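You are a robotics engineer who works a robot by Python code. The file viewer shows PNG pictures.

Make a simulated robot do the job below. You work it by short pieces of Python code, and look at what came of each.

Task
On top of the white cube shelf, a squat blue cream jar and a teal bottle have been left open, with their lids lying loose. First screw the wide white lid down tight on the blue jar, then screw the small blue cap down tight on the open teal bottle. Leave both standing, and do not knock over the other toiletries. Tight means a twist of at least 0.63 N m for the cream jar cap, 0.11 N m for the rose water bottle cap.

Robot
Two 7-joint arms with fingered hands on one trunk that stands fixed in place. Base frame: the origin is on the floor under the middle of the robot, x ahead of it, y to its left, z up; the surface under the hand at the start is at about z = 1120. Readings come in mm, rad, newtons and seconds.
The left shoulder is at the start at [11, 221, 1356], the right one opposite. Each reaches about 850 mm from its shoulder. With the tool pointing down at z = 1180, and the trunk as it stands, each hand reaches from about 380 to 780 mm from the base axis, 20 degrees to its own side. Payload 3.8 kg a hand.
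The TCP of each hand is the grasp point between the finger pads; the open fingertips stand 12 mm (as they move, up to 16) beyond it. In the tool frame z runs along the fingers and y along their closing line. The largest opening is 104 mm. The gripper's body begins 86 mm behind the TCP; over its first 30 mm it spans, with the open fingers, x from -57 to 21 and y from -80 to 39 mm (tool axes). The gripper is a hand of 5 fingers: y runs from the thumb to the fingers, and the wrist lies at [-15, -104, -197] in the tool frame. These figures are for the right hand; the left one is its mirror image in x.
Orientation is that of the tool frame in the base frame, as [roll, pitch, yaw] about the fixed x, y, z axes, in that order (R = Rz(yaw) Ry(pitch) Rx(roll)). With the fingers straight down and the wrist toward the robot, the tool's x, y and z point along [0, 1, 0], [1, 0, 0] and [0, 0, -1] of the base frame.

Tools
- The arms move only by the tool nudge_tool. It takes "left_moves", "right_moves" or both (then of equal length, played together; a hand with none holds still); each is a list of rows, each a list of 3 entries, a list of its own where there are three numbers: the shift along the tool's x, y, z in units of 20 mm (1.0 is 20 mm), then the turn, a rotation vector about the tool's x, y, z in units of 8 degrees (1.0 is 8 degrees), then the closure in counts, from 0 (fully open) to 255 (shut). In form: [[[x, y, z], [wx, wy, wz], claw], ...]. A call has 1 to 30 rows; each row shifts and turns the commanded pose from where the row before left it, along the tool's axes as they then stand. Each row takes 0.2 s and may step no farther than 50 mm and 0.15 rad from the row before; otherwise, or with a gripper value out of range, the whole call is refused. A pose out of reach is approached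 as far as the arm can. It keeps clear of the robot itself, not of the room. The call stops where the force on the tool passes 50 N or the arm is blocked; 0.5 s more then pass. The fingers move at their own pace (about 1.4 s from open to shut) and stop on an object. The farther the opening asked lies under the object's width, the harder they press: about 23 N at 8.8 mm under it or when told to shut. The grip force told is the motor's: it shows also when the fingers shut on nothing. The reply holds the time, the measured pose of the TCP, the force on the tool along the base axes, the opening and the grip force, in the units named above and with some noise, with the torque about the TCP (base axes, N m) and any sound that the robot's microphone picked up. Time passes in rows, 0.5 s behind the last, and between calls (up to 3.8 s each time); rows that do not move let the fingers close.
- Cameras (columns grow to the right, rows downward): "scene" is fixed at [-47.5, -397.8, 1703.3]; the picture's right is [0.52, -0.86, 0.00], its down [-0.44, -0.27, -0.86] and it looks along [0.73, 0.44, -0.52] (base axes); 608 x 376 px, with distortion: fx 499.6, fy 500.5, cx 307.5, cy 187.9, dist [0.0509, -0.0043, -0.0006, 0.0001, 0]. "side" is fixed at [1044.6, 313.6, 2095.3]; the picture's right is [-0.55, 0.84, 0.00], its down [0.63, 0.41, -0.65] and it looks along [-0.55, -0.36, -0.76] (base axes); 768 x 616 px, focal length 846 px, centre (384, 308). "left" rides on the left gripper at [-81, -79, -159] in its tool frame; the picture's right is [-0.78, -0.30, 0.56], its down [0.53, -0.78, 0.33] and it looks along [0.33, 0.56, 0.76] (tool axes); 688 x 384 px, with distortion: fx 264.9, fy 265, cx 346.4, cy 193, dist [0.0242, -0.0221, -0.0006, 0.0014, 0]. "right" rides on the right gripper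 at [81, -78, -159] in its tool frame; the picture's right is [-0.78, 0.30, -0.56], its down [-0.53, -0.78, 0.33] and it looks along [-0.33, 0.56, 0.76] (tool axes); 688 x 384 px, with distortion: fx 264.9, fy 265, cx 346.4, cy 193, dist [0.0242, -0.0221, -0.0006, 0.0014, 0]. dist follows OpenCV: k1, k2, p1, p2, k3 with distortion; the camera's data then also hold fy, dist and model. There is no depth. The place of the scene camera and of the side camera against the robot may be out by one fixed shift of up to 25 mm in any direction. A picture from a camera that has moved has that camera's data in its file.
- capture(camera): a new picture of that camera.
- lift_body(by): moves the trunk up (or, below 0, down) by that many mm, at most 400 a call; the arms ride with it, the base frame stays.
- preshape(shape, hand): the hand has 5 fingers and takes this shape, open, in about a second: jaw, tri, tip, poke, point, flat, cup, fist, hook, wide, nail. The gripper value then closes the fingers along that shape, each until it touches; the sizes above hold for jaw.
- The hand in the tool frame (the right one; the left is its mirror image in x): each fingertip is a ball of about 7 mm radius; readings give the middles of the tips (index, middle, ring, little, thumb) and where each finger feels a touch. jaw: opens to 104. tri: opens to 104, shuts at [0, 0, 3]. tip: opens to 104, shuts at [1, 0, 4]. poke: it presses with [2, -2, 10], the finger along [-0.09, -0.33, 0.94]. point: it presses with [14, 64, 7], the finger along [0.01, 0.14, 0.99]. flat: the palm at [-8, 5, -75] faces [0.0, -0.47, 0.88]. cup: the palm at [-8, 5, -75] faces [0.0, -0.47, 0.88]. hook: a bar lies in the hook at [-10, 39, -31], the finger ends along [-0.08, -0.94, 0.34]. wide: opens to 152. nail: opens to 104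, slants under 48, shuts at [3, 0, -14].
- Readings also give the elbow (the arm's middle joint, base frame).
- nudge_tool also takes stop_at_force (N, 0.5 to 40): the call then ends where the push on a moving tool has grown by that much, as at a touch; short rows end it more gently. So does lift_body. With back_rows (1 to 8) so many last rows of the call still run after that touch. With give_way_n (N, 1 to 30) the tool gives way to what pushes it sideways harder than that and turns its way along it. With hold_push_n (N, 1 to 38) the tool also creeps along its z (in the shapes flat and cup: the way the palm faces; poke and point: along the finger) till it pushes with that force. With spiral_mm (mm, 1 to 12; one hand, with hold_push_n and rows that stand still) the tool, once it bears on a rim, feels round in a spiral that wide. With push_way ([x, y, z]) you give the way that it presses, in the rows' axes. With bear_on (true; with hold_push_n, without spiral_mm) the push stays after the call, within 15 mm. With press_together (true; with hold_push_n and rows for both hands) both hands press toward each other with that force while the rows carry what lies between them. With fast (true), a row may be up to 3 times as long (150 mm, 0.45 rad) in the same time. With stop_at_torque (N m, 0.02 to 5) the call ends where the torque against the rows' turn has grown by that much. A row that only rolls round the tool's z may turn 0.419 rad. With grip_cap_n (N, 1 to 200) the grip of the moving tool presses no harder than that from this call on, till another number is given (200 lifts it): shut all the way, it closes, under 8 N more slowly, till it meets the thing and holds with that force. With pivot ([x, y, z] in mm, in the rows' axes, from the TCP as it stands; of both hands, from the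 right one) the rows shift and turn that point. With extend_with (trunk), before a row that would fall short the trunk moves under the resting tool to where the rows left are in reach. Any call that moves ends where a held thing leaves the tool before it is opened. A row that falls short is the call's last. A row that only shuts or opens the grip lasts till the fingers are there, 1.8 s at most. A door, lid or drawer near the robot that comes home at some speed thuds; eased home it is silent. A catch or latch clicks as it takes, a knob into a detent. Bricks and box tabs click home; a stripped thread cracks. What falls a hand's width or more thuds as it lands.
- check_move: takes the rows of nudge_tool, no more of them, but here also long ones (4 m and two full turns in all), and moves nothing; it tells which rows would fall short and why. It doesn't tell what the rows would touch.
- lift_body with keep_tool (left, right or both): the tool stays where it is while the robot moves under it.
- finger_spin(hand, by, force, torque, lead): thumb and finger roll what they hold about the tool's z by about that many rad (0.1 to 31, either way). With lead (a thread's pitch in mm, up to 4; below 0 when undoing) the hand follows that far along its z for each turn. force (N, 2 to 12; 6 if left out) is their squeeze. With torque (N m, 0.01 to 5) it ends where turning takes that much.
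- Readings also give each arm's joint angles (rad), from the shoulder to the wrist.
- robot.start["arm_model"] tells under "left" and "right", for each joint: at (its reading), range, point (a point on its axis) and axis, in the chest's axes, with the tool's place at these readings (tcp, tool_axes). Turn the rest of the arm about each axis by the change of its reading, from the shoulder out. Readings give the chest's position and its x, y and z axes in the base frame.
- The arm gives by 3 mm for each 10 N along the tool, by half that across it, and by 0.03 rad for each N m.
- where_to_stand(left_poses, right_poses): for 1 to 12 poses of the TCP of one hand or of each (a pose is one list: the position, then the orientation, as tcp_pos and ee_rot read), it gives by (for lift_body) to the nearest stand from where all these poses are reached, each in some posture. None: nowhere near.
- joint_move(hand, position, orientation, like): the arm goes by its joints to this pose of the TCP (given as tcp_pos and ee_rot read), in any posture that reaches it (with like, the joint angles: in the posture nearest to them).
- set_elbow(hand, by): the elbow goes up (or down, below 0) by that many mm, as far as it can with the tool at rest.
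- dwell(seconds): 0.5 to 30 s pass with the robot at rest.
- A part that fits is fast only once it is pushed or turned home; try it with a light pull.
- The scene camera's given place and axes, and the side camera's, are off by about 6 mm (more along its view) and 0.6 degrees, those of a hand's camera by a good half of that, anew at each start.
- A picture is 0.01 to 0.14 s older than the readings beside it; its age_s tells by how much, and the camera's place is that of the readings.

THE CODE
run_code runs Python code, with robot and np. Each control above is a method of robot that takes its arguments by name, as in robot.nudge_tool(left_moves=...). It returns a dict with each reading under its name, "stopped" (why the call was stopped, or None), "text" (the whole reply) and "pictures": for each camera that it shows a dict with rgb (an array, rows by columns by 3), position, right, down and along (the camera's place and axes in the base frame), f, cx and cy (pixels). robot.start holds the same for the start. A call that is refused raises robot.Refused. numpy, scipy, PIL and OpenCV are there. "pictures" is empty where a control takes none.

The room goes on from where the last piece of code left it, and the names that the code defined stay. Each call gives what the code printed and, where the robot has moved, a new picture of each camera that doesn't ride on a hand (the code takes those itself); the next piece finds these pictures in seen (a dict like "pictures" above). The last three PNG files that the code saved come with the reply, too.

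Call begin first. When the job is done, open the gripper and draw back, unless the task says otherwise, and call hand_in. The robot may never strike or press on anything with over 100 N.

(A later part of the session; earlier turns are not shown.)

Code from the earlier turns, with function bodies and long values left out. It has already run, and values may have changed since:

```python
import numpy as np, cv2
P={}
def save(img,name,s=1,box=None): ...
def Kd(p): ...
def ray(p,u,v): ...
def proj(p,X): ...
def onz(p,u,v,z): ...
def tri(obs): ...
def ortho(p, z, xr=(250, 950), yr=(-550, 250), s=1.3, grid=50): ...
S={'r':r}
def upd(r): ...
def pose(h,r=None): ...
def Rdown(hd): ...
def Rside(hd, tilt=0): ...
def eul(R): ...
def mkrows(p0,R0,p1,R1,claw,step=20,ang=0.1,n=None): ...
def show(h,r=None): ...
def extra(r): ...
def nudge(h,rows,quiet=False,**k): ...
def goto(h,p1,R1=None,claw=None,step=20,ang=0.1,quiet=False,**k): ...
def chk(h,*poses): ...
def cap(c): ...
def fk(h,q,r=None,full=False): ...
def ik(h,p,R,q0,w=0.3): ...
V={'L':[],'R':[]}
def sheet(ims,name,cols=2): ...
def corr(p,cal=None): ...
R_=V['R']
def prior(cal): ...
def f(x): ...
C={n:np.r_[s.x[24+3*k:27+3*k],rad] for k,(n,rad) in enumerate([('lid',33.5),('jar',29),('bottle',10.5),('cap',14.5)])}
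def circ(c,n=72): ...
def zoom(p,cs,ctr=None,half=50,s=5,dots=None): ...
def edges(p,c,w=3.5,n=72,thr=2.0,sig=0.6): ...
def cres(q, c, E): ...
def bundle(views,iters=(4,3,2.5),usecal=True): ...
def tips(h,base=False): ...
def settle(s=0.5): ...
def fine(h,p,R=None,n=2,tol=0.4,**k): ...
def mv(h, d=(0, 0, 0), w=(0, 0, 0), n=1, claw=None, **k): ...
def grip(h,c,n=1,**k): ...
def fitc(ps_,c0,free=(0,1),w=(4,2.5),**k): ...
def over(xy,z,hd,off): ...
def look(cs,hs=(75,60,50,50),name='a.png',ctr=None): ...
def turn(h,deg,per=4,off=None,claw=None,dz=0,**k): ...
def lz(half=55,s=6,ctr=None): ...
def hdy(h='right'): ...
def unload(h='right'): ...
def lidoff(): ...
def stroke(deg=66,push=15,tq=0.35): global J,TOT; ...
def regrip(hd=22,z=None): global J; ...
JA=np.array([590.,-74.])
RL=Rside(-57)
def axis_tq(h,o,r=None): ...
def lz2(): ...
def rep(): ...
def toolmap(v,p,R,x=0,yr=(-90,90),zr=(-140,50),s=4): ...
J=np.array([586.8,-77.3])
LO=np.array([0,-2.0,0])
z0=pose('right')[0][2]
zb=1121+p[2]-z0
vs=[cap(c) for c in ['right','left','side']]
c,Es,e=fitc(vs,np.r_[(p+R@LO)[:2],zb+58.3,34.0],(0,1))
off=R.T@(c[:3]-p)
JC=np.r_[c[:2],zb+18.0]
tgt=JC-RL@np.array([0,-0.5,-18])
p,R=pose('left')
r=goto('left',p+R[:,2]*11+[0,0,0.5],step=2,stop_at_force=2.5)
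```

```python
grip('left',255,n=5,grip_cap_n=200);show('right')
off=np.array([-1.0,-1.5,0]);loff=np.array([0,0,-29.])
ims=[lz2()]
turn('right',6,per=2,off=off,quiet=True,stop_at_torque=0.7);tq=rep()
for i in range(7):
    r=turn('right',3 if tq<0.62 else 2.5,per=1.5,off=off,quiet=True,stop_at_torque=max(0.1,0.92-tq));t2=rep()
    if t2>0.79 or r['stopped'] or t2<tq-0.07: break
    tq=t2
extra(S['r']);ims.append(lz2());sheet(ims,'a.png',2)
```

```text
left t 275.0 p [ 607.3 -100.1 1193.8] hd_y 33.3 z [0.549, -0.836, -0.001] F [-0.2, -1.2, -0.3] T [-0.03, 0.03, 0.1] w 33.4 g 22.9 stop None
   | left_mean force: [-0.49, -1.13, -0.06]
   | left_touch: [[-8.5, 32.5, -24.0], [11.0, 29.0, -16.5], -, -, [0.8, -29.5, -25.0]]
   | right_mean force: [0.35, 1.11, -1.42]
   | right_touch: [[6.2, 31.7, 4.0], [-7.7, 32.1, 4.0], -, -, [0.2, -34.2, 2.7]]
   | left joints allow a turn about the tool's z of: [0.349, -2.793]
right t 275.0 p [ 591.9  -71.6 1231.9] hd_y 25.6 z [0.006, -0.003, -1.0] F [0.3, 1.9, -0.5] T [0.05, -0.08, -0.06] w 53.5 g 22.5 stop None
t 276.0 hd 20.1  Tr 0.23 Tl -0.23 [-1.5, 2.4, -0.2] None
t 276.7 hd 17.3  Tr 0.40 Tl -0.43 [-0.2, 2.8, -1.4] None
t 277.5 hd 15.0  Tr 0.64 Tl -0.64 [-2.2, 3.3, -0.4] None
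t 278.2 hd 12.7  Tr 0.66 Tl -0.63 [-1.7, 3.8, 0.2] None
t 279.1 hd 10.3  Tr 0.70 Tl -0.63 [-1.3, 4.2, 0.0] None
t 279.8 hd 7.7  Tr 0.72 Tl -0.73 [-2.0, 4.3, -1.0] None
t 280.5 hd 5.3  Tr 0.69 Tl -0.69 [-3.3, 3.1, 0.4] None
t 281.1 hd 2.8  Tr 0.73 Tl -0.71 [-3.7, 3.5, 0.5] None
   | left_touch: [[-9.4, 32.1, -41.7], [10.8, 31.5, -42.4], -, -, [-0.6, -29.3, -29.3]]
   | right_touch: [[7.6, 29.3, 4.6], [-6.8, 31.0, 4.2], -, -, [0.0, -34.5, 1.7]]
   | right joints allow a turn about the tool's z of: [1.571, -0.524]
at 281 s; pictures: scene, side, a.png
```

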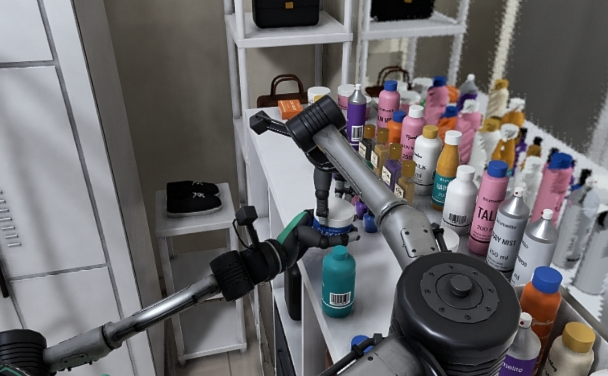

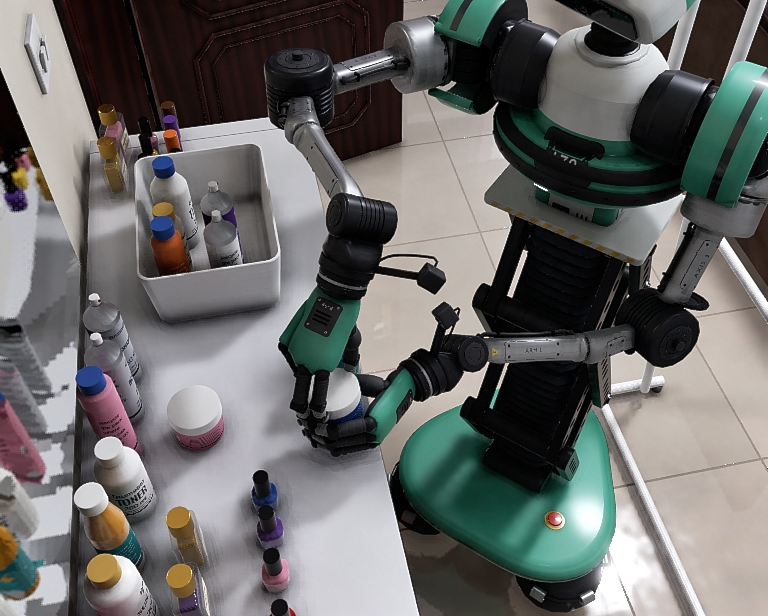

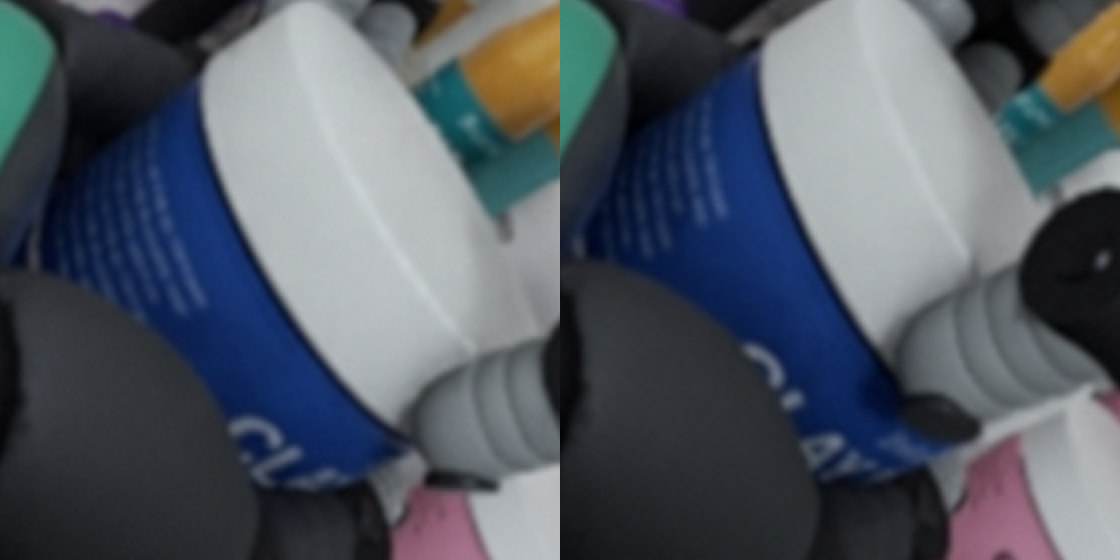

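```python
r=grip('right',255,n=1,quiet=True);tq=rep()
for i in range(2):
    r=turn('right',9,per=4.5,off=off,quiet=True,stop_at_torque=max(0.1,0.82-tq));tq=rep();extra(r)
    if r['stopped'] or tq>0.79: break
W=look([],hs=(130,110,70,60),ctr=JC)
```

```text
t 281.4 hd 2.5  Tr 0.74 Tl -0.70 [-3.2, 3.6, 0.0] None
t 282.4 hd -2.7  Tr 0.53 Tl -0.50 [-0.5, 0.2, -1.4] stopped in row 2 (right hand): the torque grew by the amount asked; the commanded pose is now the measured one
   | left_touch: [[-10.1, 32.1, -43.8], [10.6, 32.2, -41.7], -, -, [-1.0, -29.0, -28.0]]
   | right_touch: [[6.6, 30.2, 4.1], [-8.1, 31.5, 3.6], -, -, [0.6, -35.0, 2.1]]
   | right joints allow a turn about the tool's z of: [1.396, -0.698]
   | stopped in row 2 (right hand): the torque grew by the amount asked; the commanded pose is now the measured one
at 282 s; pictures: scene, side, a.png
```

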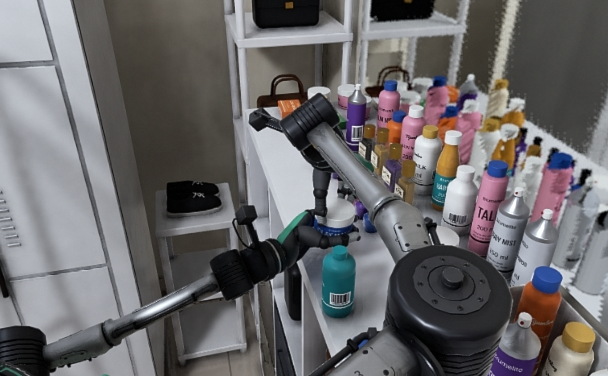

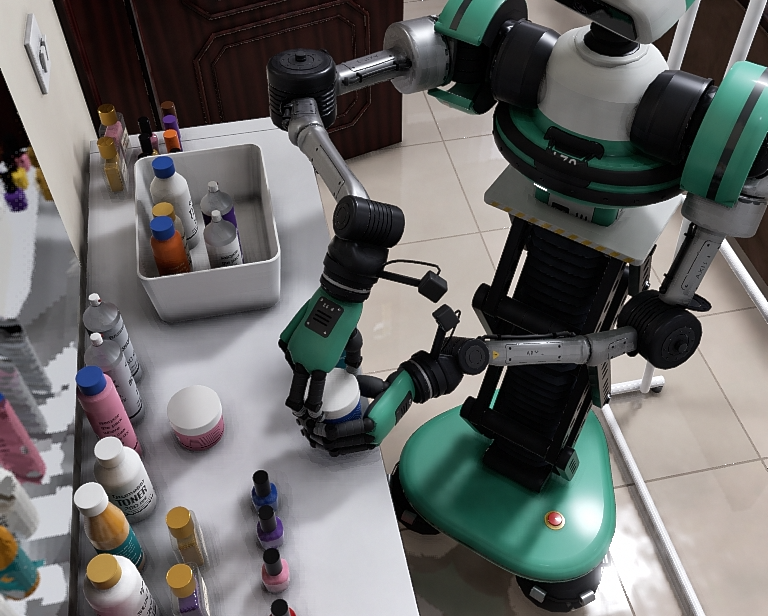

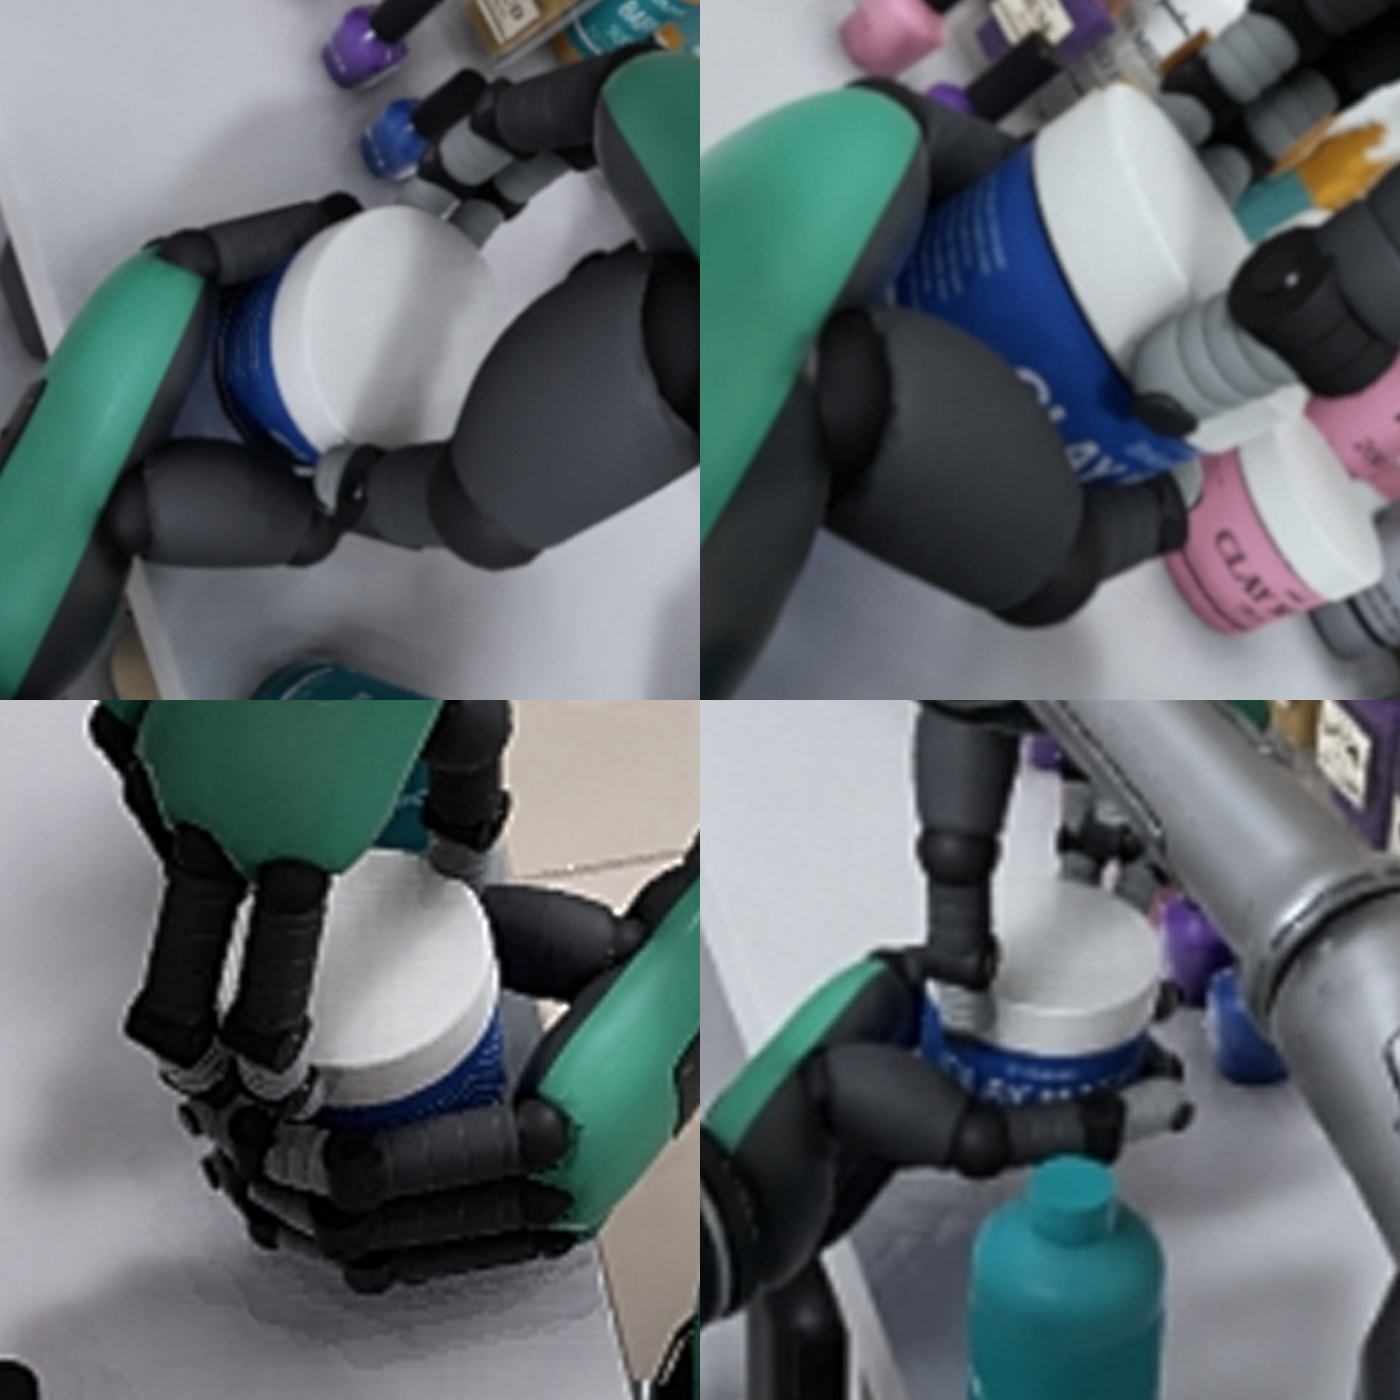

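```python
turn('right',-5,per=1.5,off=off,quiet=True);rep()
grip('left',0,n=3);show('right')
p,R=pose('left');r=goto('left',p-R[:,2]*125,step=6,stop_at_force=3)
settle();show('right');extra(S['r'])
p,R=pose('right');lc=p+R@off
W=look([np.r_[lc[:2],zb+58.3,34],np.r_[lc[:2],zb,31]],hs=(90,80,60,50),ctr=JC+[0,0,15])
```

```text
t 283.6 hd 1.3  Tr 0.28 Tl -0.26 [-1.1, 0.5, -0.1] None
left t 289.1 p [ 606.  -100.4 1192.8] hd_y 31.4 z [0.521, -0.854, 0.001] F [-0.2, 0.5, -0.1] T [-0.02, 0.01, 0.02] w 97.3 g 0.1 stop None
   | left_mean force: [0.14, -0.01, -0.08]
   | right_mean force: [-0.13, 0.01, -1.36]
   | right_touch: [[7.7, 30.8, 4.2], [-8.6, 31.7, 3.4], -, -, [-0.5, -35.2, 1.8]]
   | left joints allow a turn about the tool's z of: [0.349, -2.967]
right t 289.1 p [ 591.1  -71.5 1232.5] hd_y 1.3 z [-0.001, -0.002, -1.0] F [0.0, 0.4, -1.5] T [-0.03, 0.01, 0.01] w 53.1 g 22.8 stop None
left t 294.9 p [ 539.3    5.6 1192.3] hd_y 31.4 z [0.521, -0.854, 0.001] F [-0.1, -0.6, 0.3] T [-0.02, -0.01, 0.01] w 97.3 g 0.1 stop None
   | right_touch: [[6.6, 30.5, 3.9], [-8.4, 31.0, 3.8], -, -, [-0.9, -35.6, 2.8]]
   | left joints allow a turn about the tool's z of: [5.585, -2.618]
right t 295.5 p [ 591.1  -71.5 1232.6] hd_y 1.3 z [-0.001, -0.002, -1.0] F [0.3, -0.5, -1.7] T [0.0, 0.0, 0.02] w 54.5 g 22.8 stop None
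   | left_mean force: [-0.35, 0.37, -0.12]
   | right_mean force: [-0.24, 0.37, -1.21]
   | right_touch: [[7.8, 31.5, 4.5], [-7.9, 30.6, 3.3], -, -, [-1.2, -34.9, 2.2]]
at 296 s; pictures: scene, side, a.png
```

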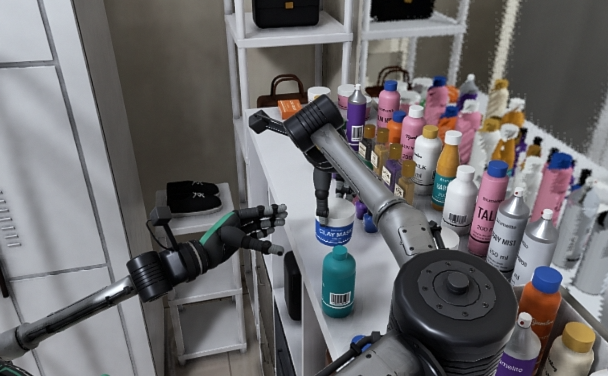

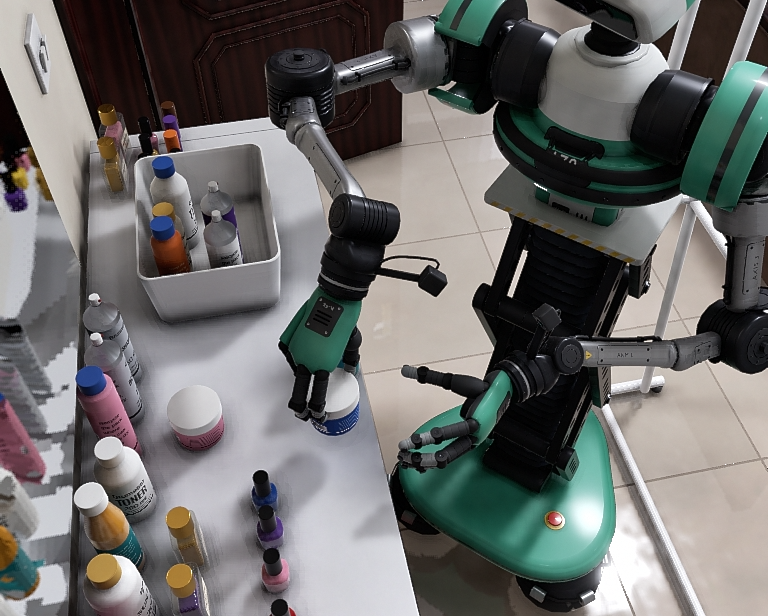

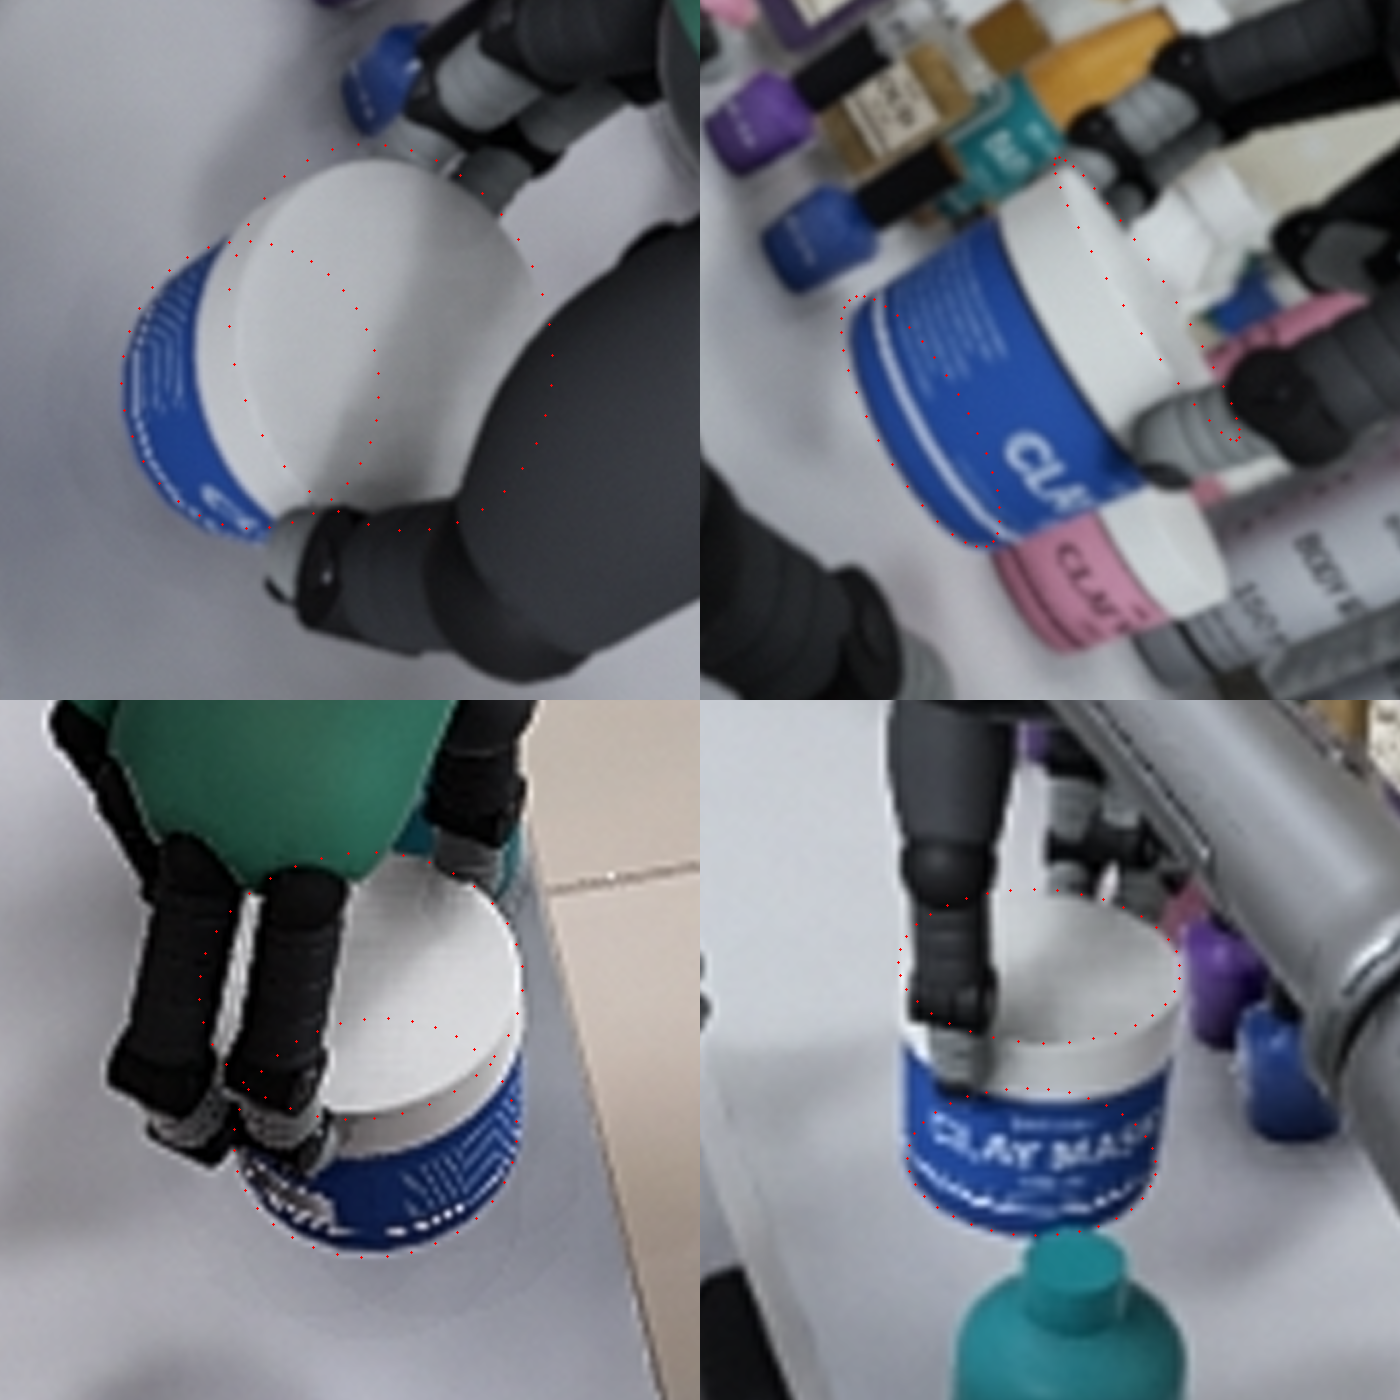

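```python
off=np.array([-0.8,-2.0,0]);JF=np.array([594.,-72.5])
goto('right',*over(JF,1184,14,off),step=6,ang=0.05,quiet=True)
r=goto('right',*over(JF,1168,14,off),step=1,stop_at_force=3.5)
grip('right',30,n=3,quiet=True)
mv('right',(0,0,30),n=5,quiet=True);settle()
vs=[cap(c) for c in ['right','left','side','scene']]
c,Es,e=fitc(vs[:3],np.r_[JF,1179.2,34.0],(0,1,2));print(c,e);C['jarlid']=c
sheet([zoom(v,[c],half=h_,s=300/h_) for v,h_ in zip(vs,[75,70,50,50])],'b.png',2)
mv('right',(0,0,80),n=6)
print(tri([(corr(P['side']),216,213),(corr(P['scene']),493,282)]),tri([(corr(P['side']),213,184),(corr(P['scene']),525,319)]))
save(ortho(corr(cap('side')),1121,xr=(300,650),yr=(-420,0),s=2.5),'a.png')
```

```text
right t 303.0 p [ 596.1  -72.  1176.6] hd_y 13.9 z [0.001, 0.0, -1.0] F [0.7, 0.7, -0.7] T [-0.02, -0.03, -0.04] w 54.4 g 23.0 stop stopped in row 11 (right hand): the force on the tool changed by as much as was asked; the commanded pose now lies on the row's line, as far along as the tool got
   | right_touch: [[7.2, 30.7, 3.7], [-8.4, 30.2, 3.8], -, -, [-0.8, -34.7, 1.8]]
   | right joints allow a turn about the tool's z of: [1.745, -0.349]
   | stopped in row 11 (right hand): the force on the tool changed by as much as was asked; the commanded pose now lies on the row's line, as far along as the tool got
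[ 592.89  -73.63 1178.31   34.  ] 0.3454931676423536
right t 310.4 p [ 595.4  -70.7 1287.3] hd_y 14.0 z [0.001, 0.0, -1.0] F [0.3, -0.4, -0.4] T [-0.01, 0.01, 0.01] w 91.7 g 0.0 stop None
   | right joints allow a turn about the tool's z of: [1.571, -0.349]
(array([ 466.  , -351.04, 1289.26]), [0.2, 0.2]) (array([ 422.54, -394.22, 1289.21]), [0.6, 0.6])
at 311 s; pictures: scene, side, b.png, a.png
```

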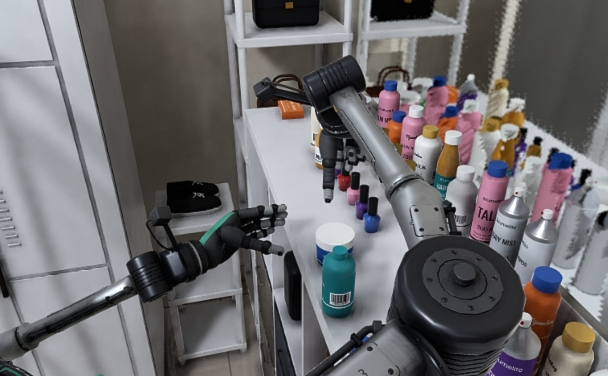

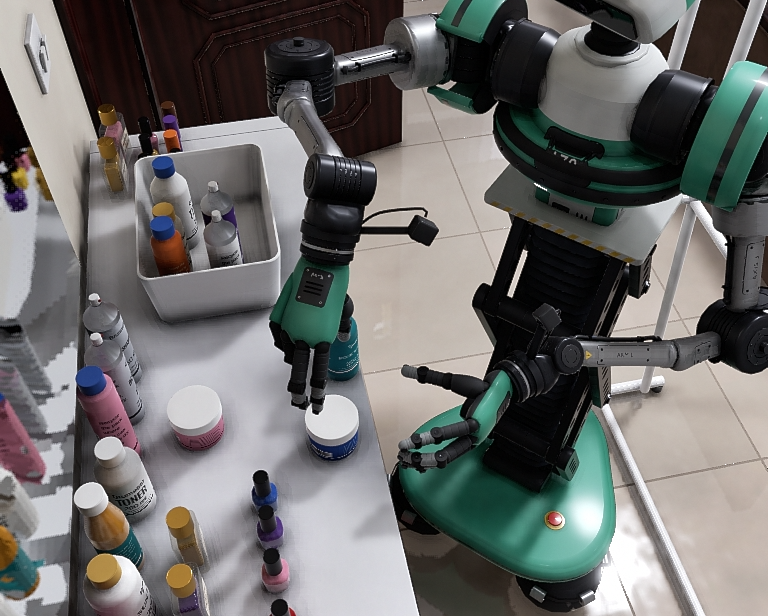

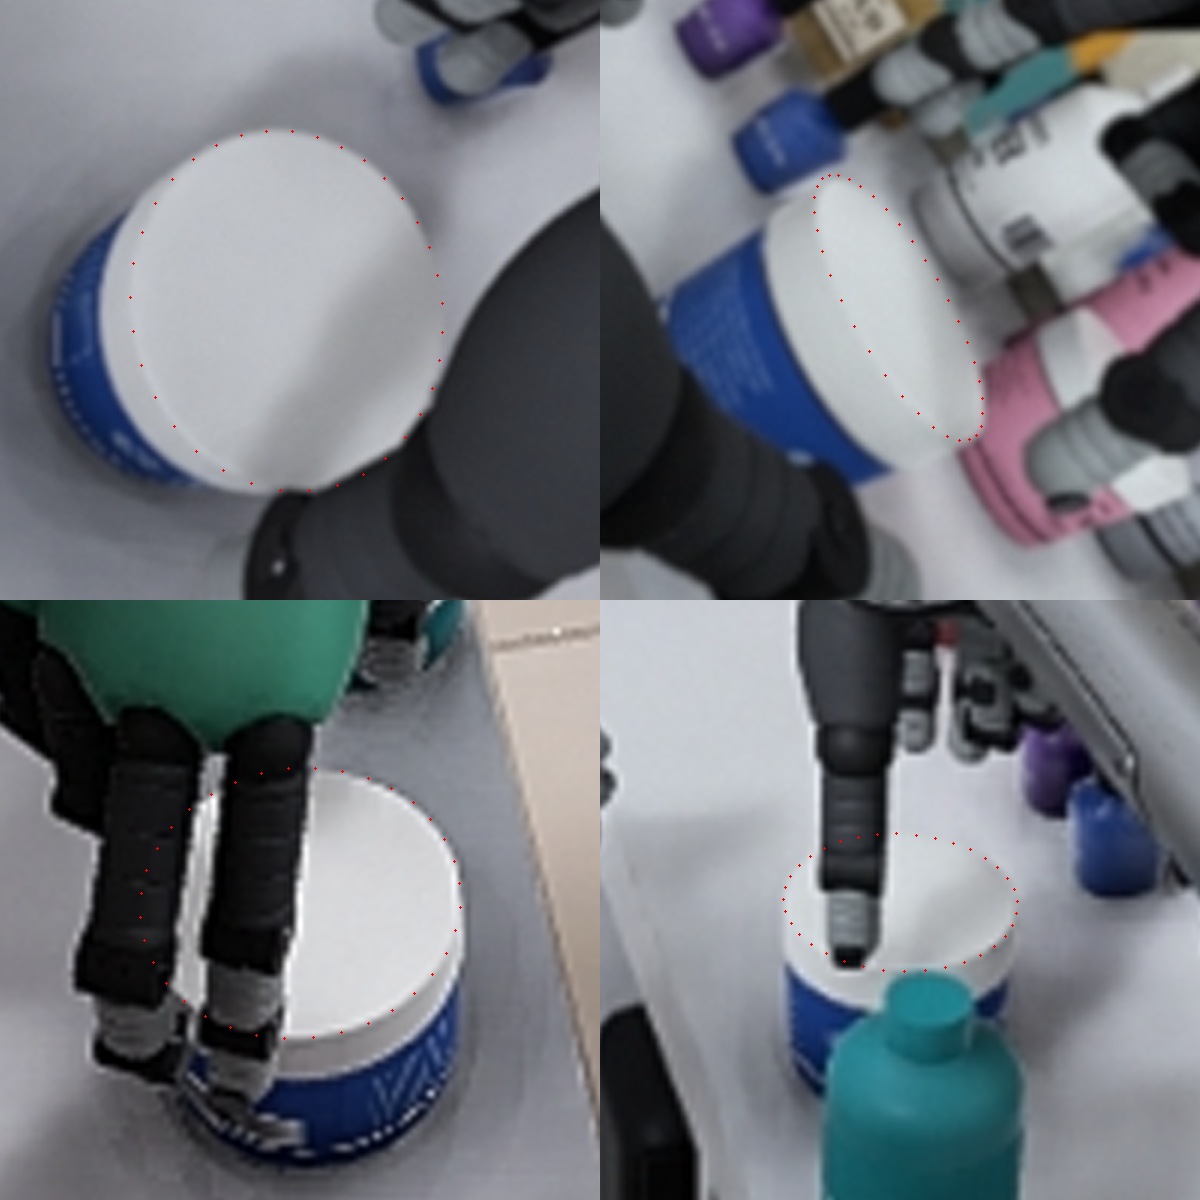

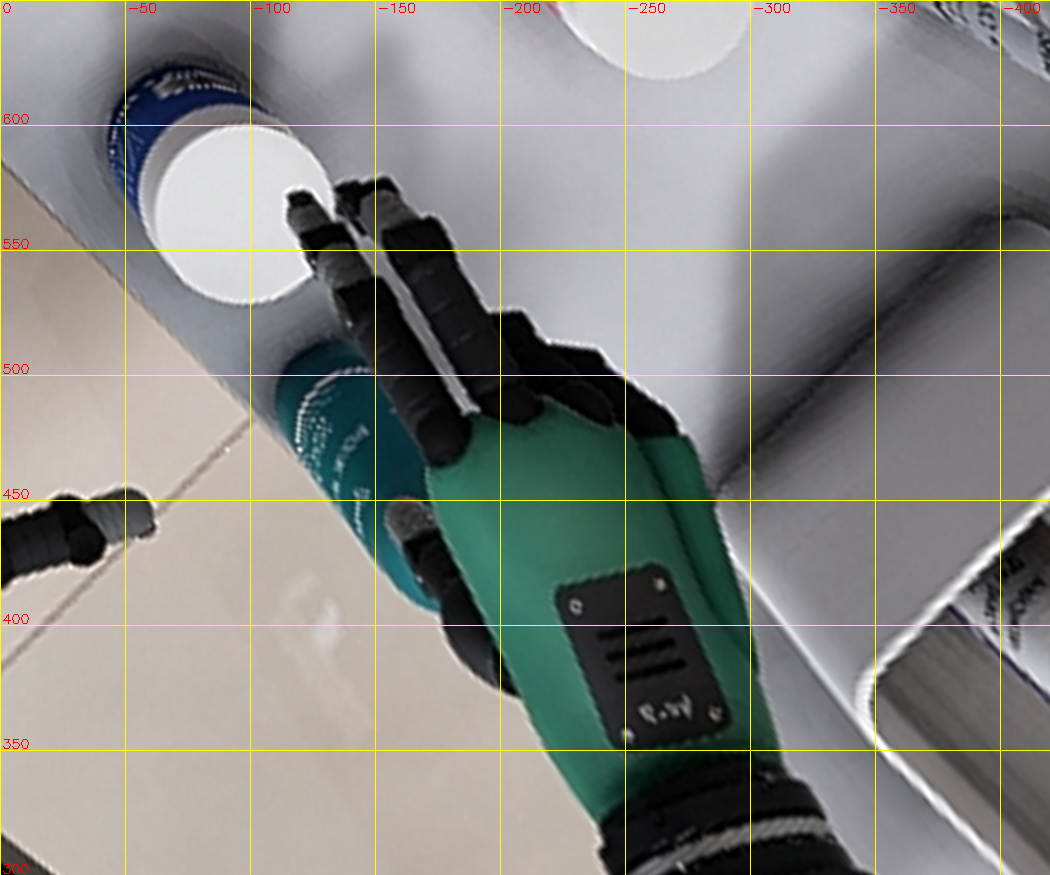

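```python
CP=C['cap'][:2].copy()
goto('right',(470,-170,1310),Rdown(-3),claw=130,step=15,quiet=True)
goto('right',(CP[0],CP[1],1275),Rdown(-3),step=10)
settle();print(tips('right'),S['r']['right_joint angles'],S['r']['right_elbow'])
pr=cap('right');V['R'].append(pr)
chk('right',((CP[0],CP[1],1133),Rdown(-3)))
kw=dict(xr=(330,560),yr=(-380,-90),s=2.6)
sheet([ortho(corr(v),1225,**kw) for v in [P['side'],R_[0],R_[1],P['scene']]],'a.png',2)
save(pr['rgb'],'b.png',2)
```

```text
right t 317.1 p [ 430.  -206.  1274.4] hd_y -3.1 z [-0.004, -0.002, -1.0] F [-0.8, -0.7, -1.1] T [0.03, 0.02, 0.02] w 50.9 g 0.0 stop None
   | right joints allow a turn about the tool's z of: [5.411, -0.698]
[[  8.4  32.    2.9]
 [ -9.6  31.2   3.3]
 [-24.7  -7.1 -55.3]
 [-36.1  -7.5 -62.1]
 [  0.7 -32.9   3.5]] [1.745, 1.166, -1.368, 2.196, -1.871, 1.518, -2.077] [147.4, -477.3, 1384.2]
1 every row is in reach
right fingertips at the last pose, as now bent (base frame): [[464.0, -197.0, 1131.0], [463.0, -215.0, 1130.0], [423.0, -229.0, 1189.0], [422.0, -240.0, 1195.0], [399.0, -202.0, 1131.0]]
at 318 s; pictures: scene, side, a.png, b.png
```

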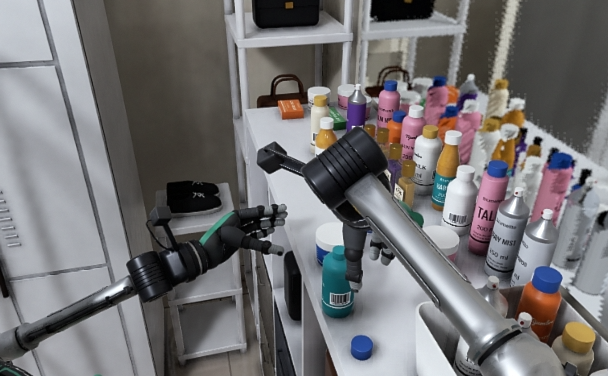

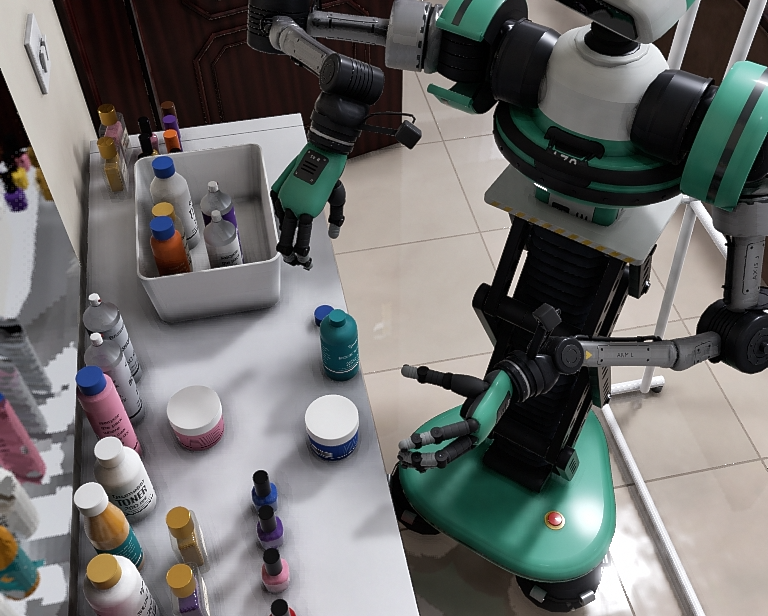

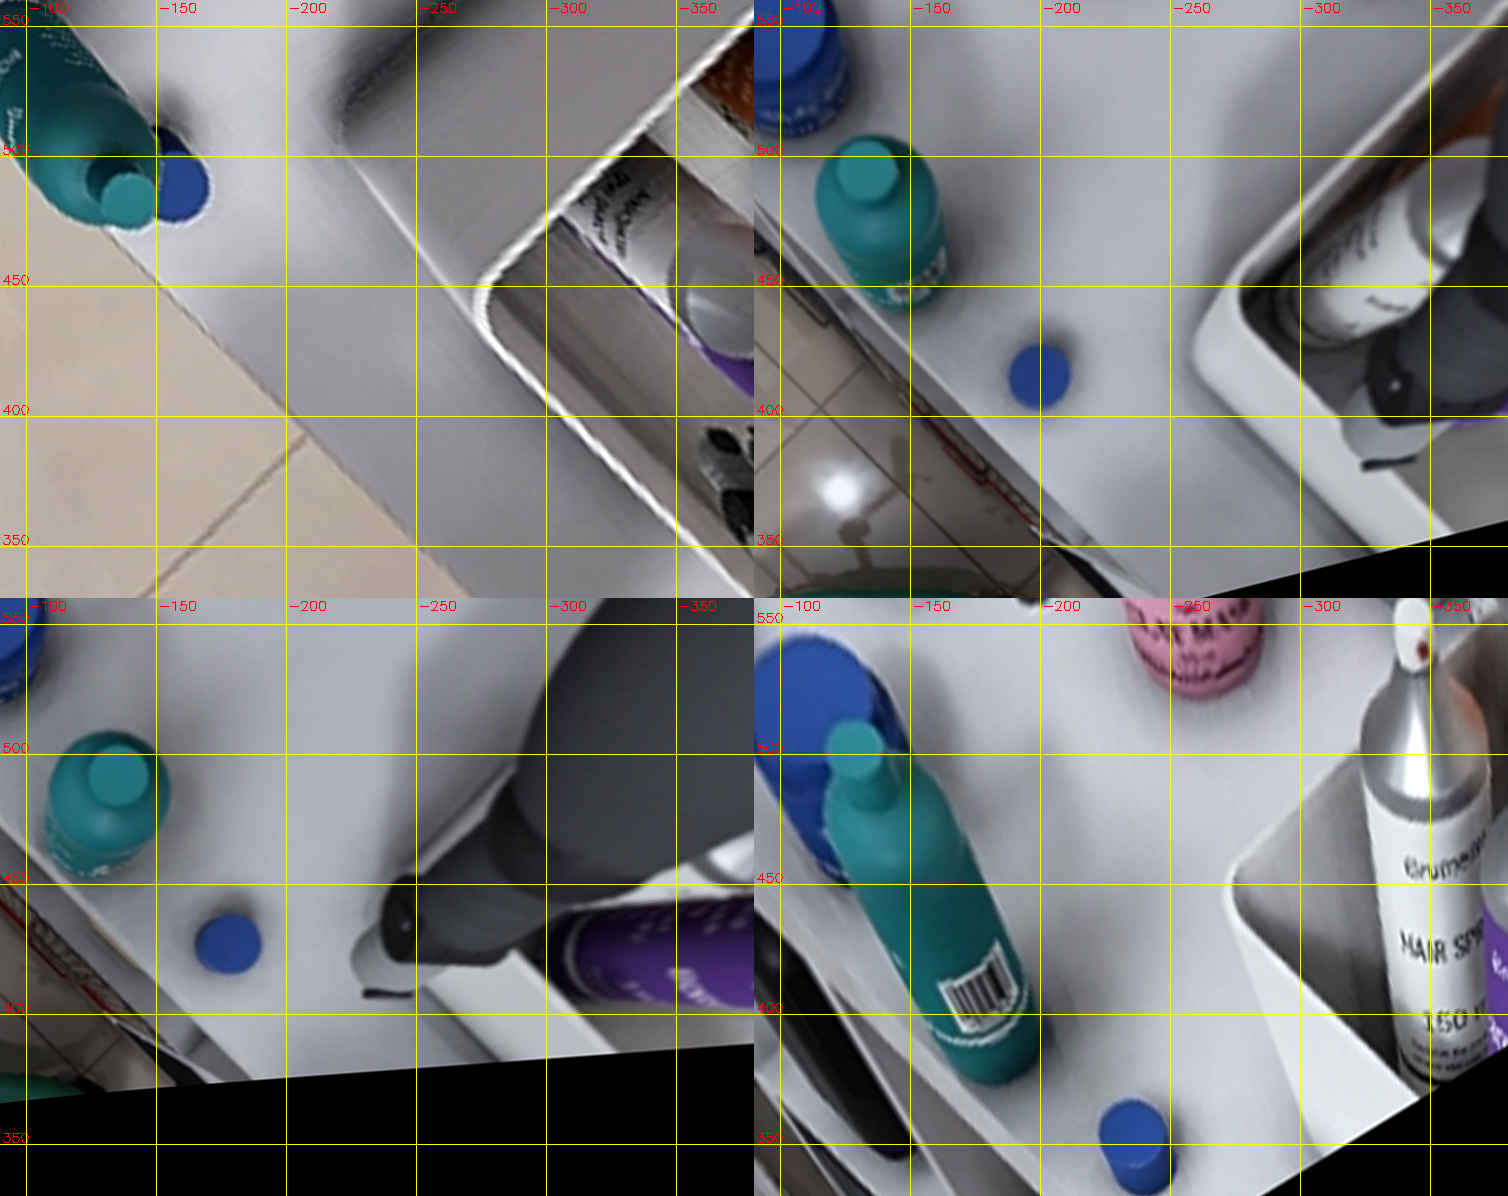

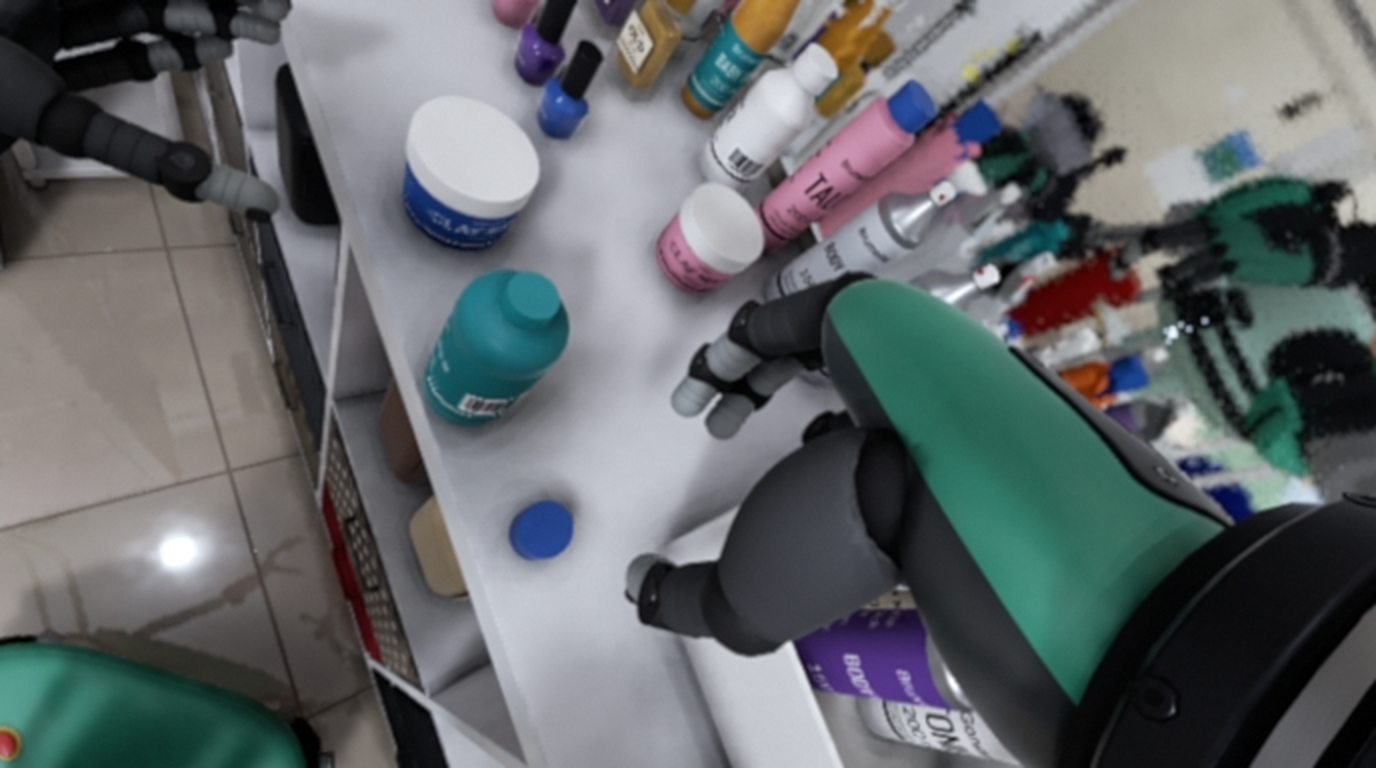

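```python
HC=-48
chk('right',((CP[0],CP[1],1275),Rdown(HC)),((CP[0],CP[1],1133),Rdown(HC)))
goto('right',(CP[0],CP[1],1275),Rdown(HC),claw=145,ang=0.08)
settle();v1=cap('right')
r=goto('right',(CP[0],CP[1],1175),Rdown(HC),step=5,stop_at_force=3)
settle();v2=cap('right');print(tips('right'),S['r']['right_joint angles'],S['r']['right_elbow'])
c,Es,e=fitc([pr,v1,v2,P['side'],P['scene']],C['cap'],(0,1,2,3),w=(3,2));print(c,e)
sheet([zoom(v,[c],half=40,s=6,dots=E_) for v,E_ in zip([pr,v1,v2],Es)],'a.png',3)
save(v2['rgb'],'b.png',2)
```

```text
3 every row is in reach
right fingertips at the last pose, as now bent (base frame): [[460.0, -222.0, 1131.0], [446.0, -234.0, 1130.0], [408.0, -216.0, 1189.0], [399.0, -222.0, 1196.0], [410.0, -180.0, 1131.0]]
right t 322.4 p [ 431.8 -204.5 1276.6] hd_y -47.9 z [0.006, 0.004, -1.0] F [-0.2, -0.1, 0.2] T [-0.04, -0.01, -0.02] w 43.7 g 0.0 stop None
   | right joints allow a turn about the tool's z of: [4.538, -1.396]
right t 327.7 p [ 430.6 -206.8 1174.5] hd_y -48.3 z [-0.002, -0.002, -1.0] F [1.0, 0.2, -0.5] T [-0.01, -0.01, 0.01] w 43.7 g 0.2 stop None
   | right joints allow a turn about the tool's z of: [4.538, -1.396]
[[  9.7  28.7   3.4]
 [ -9.   29.3   4.6]
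 [-24.7  -7.1 -55.3]
 [-36.1  -7.5 -62.1]
 [ -0.1 -31.4   3.1]] [1.894, 0.899, -1.85, 2.147, -1.991, 1.749, -1.103] [207.6, -433.3, 1409.7]
[ 431.02 -205.29 1136.64   14.95] 0.4153941030314257
at 328 s; pictures: scene, side, a.png, b.png
```

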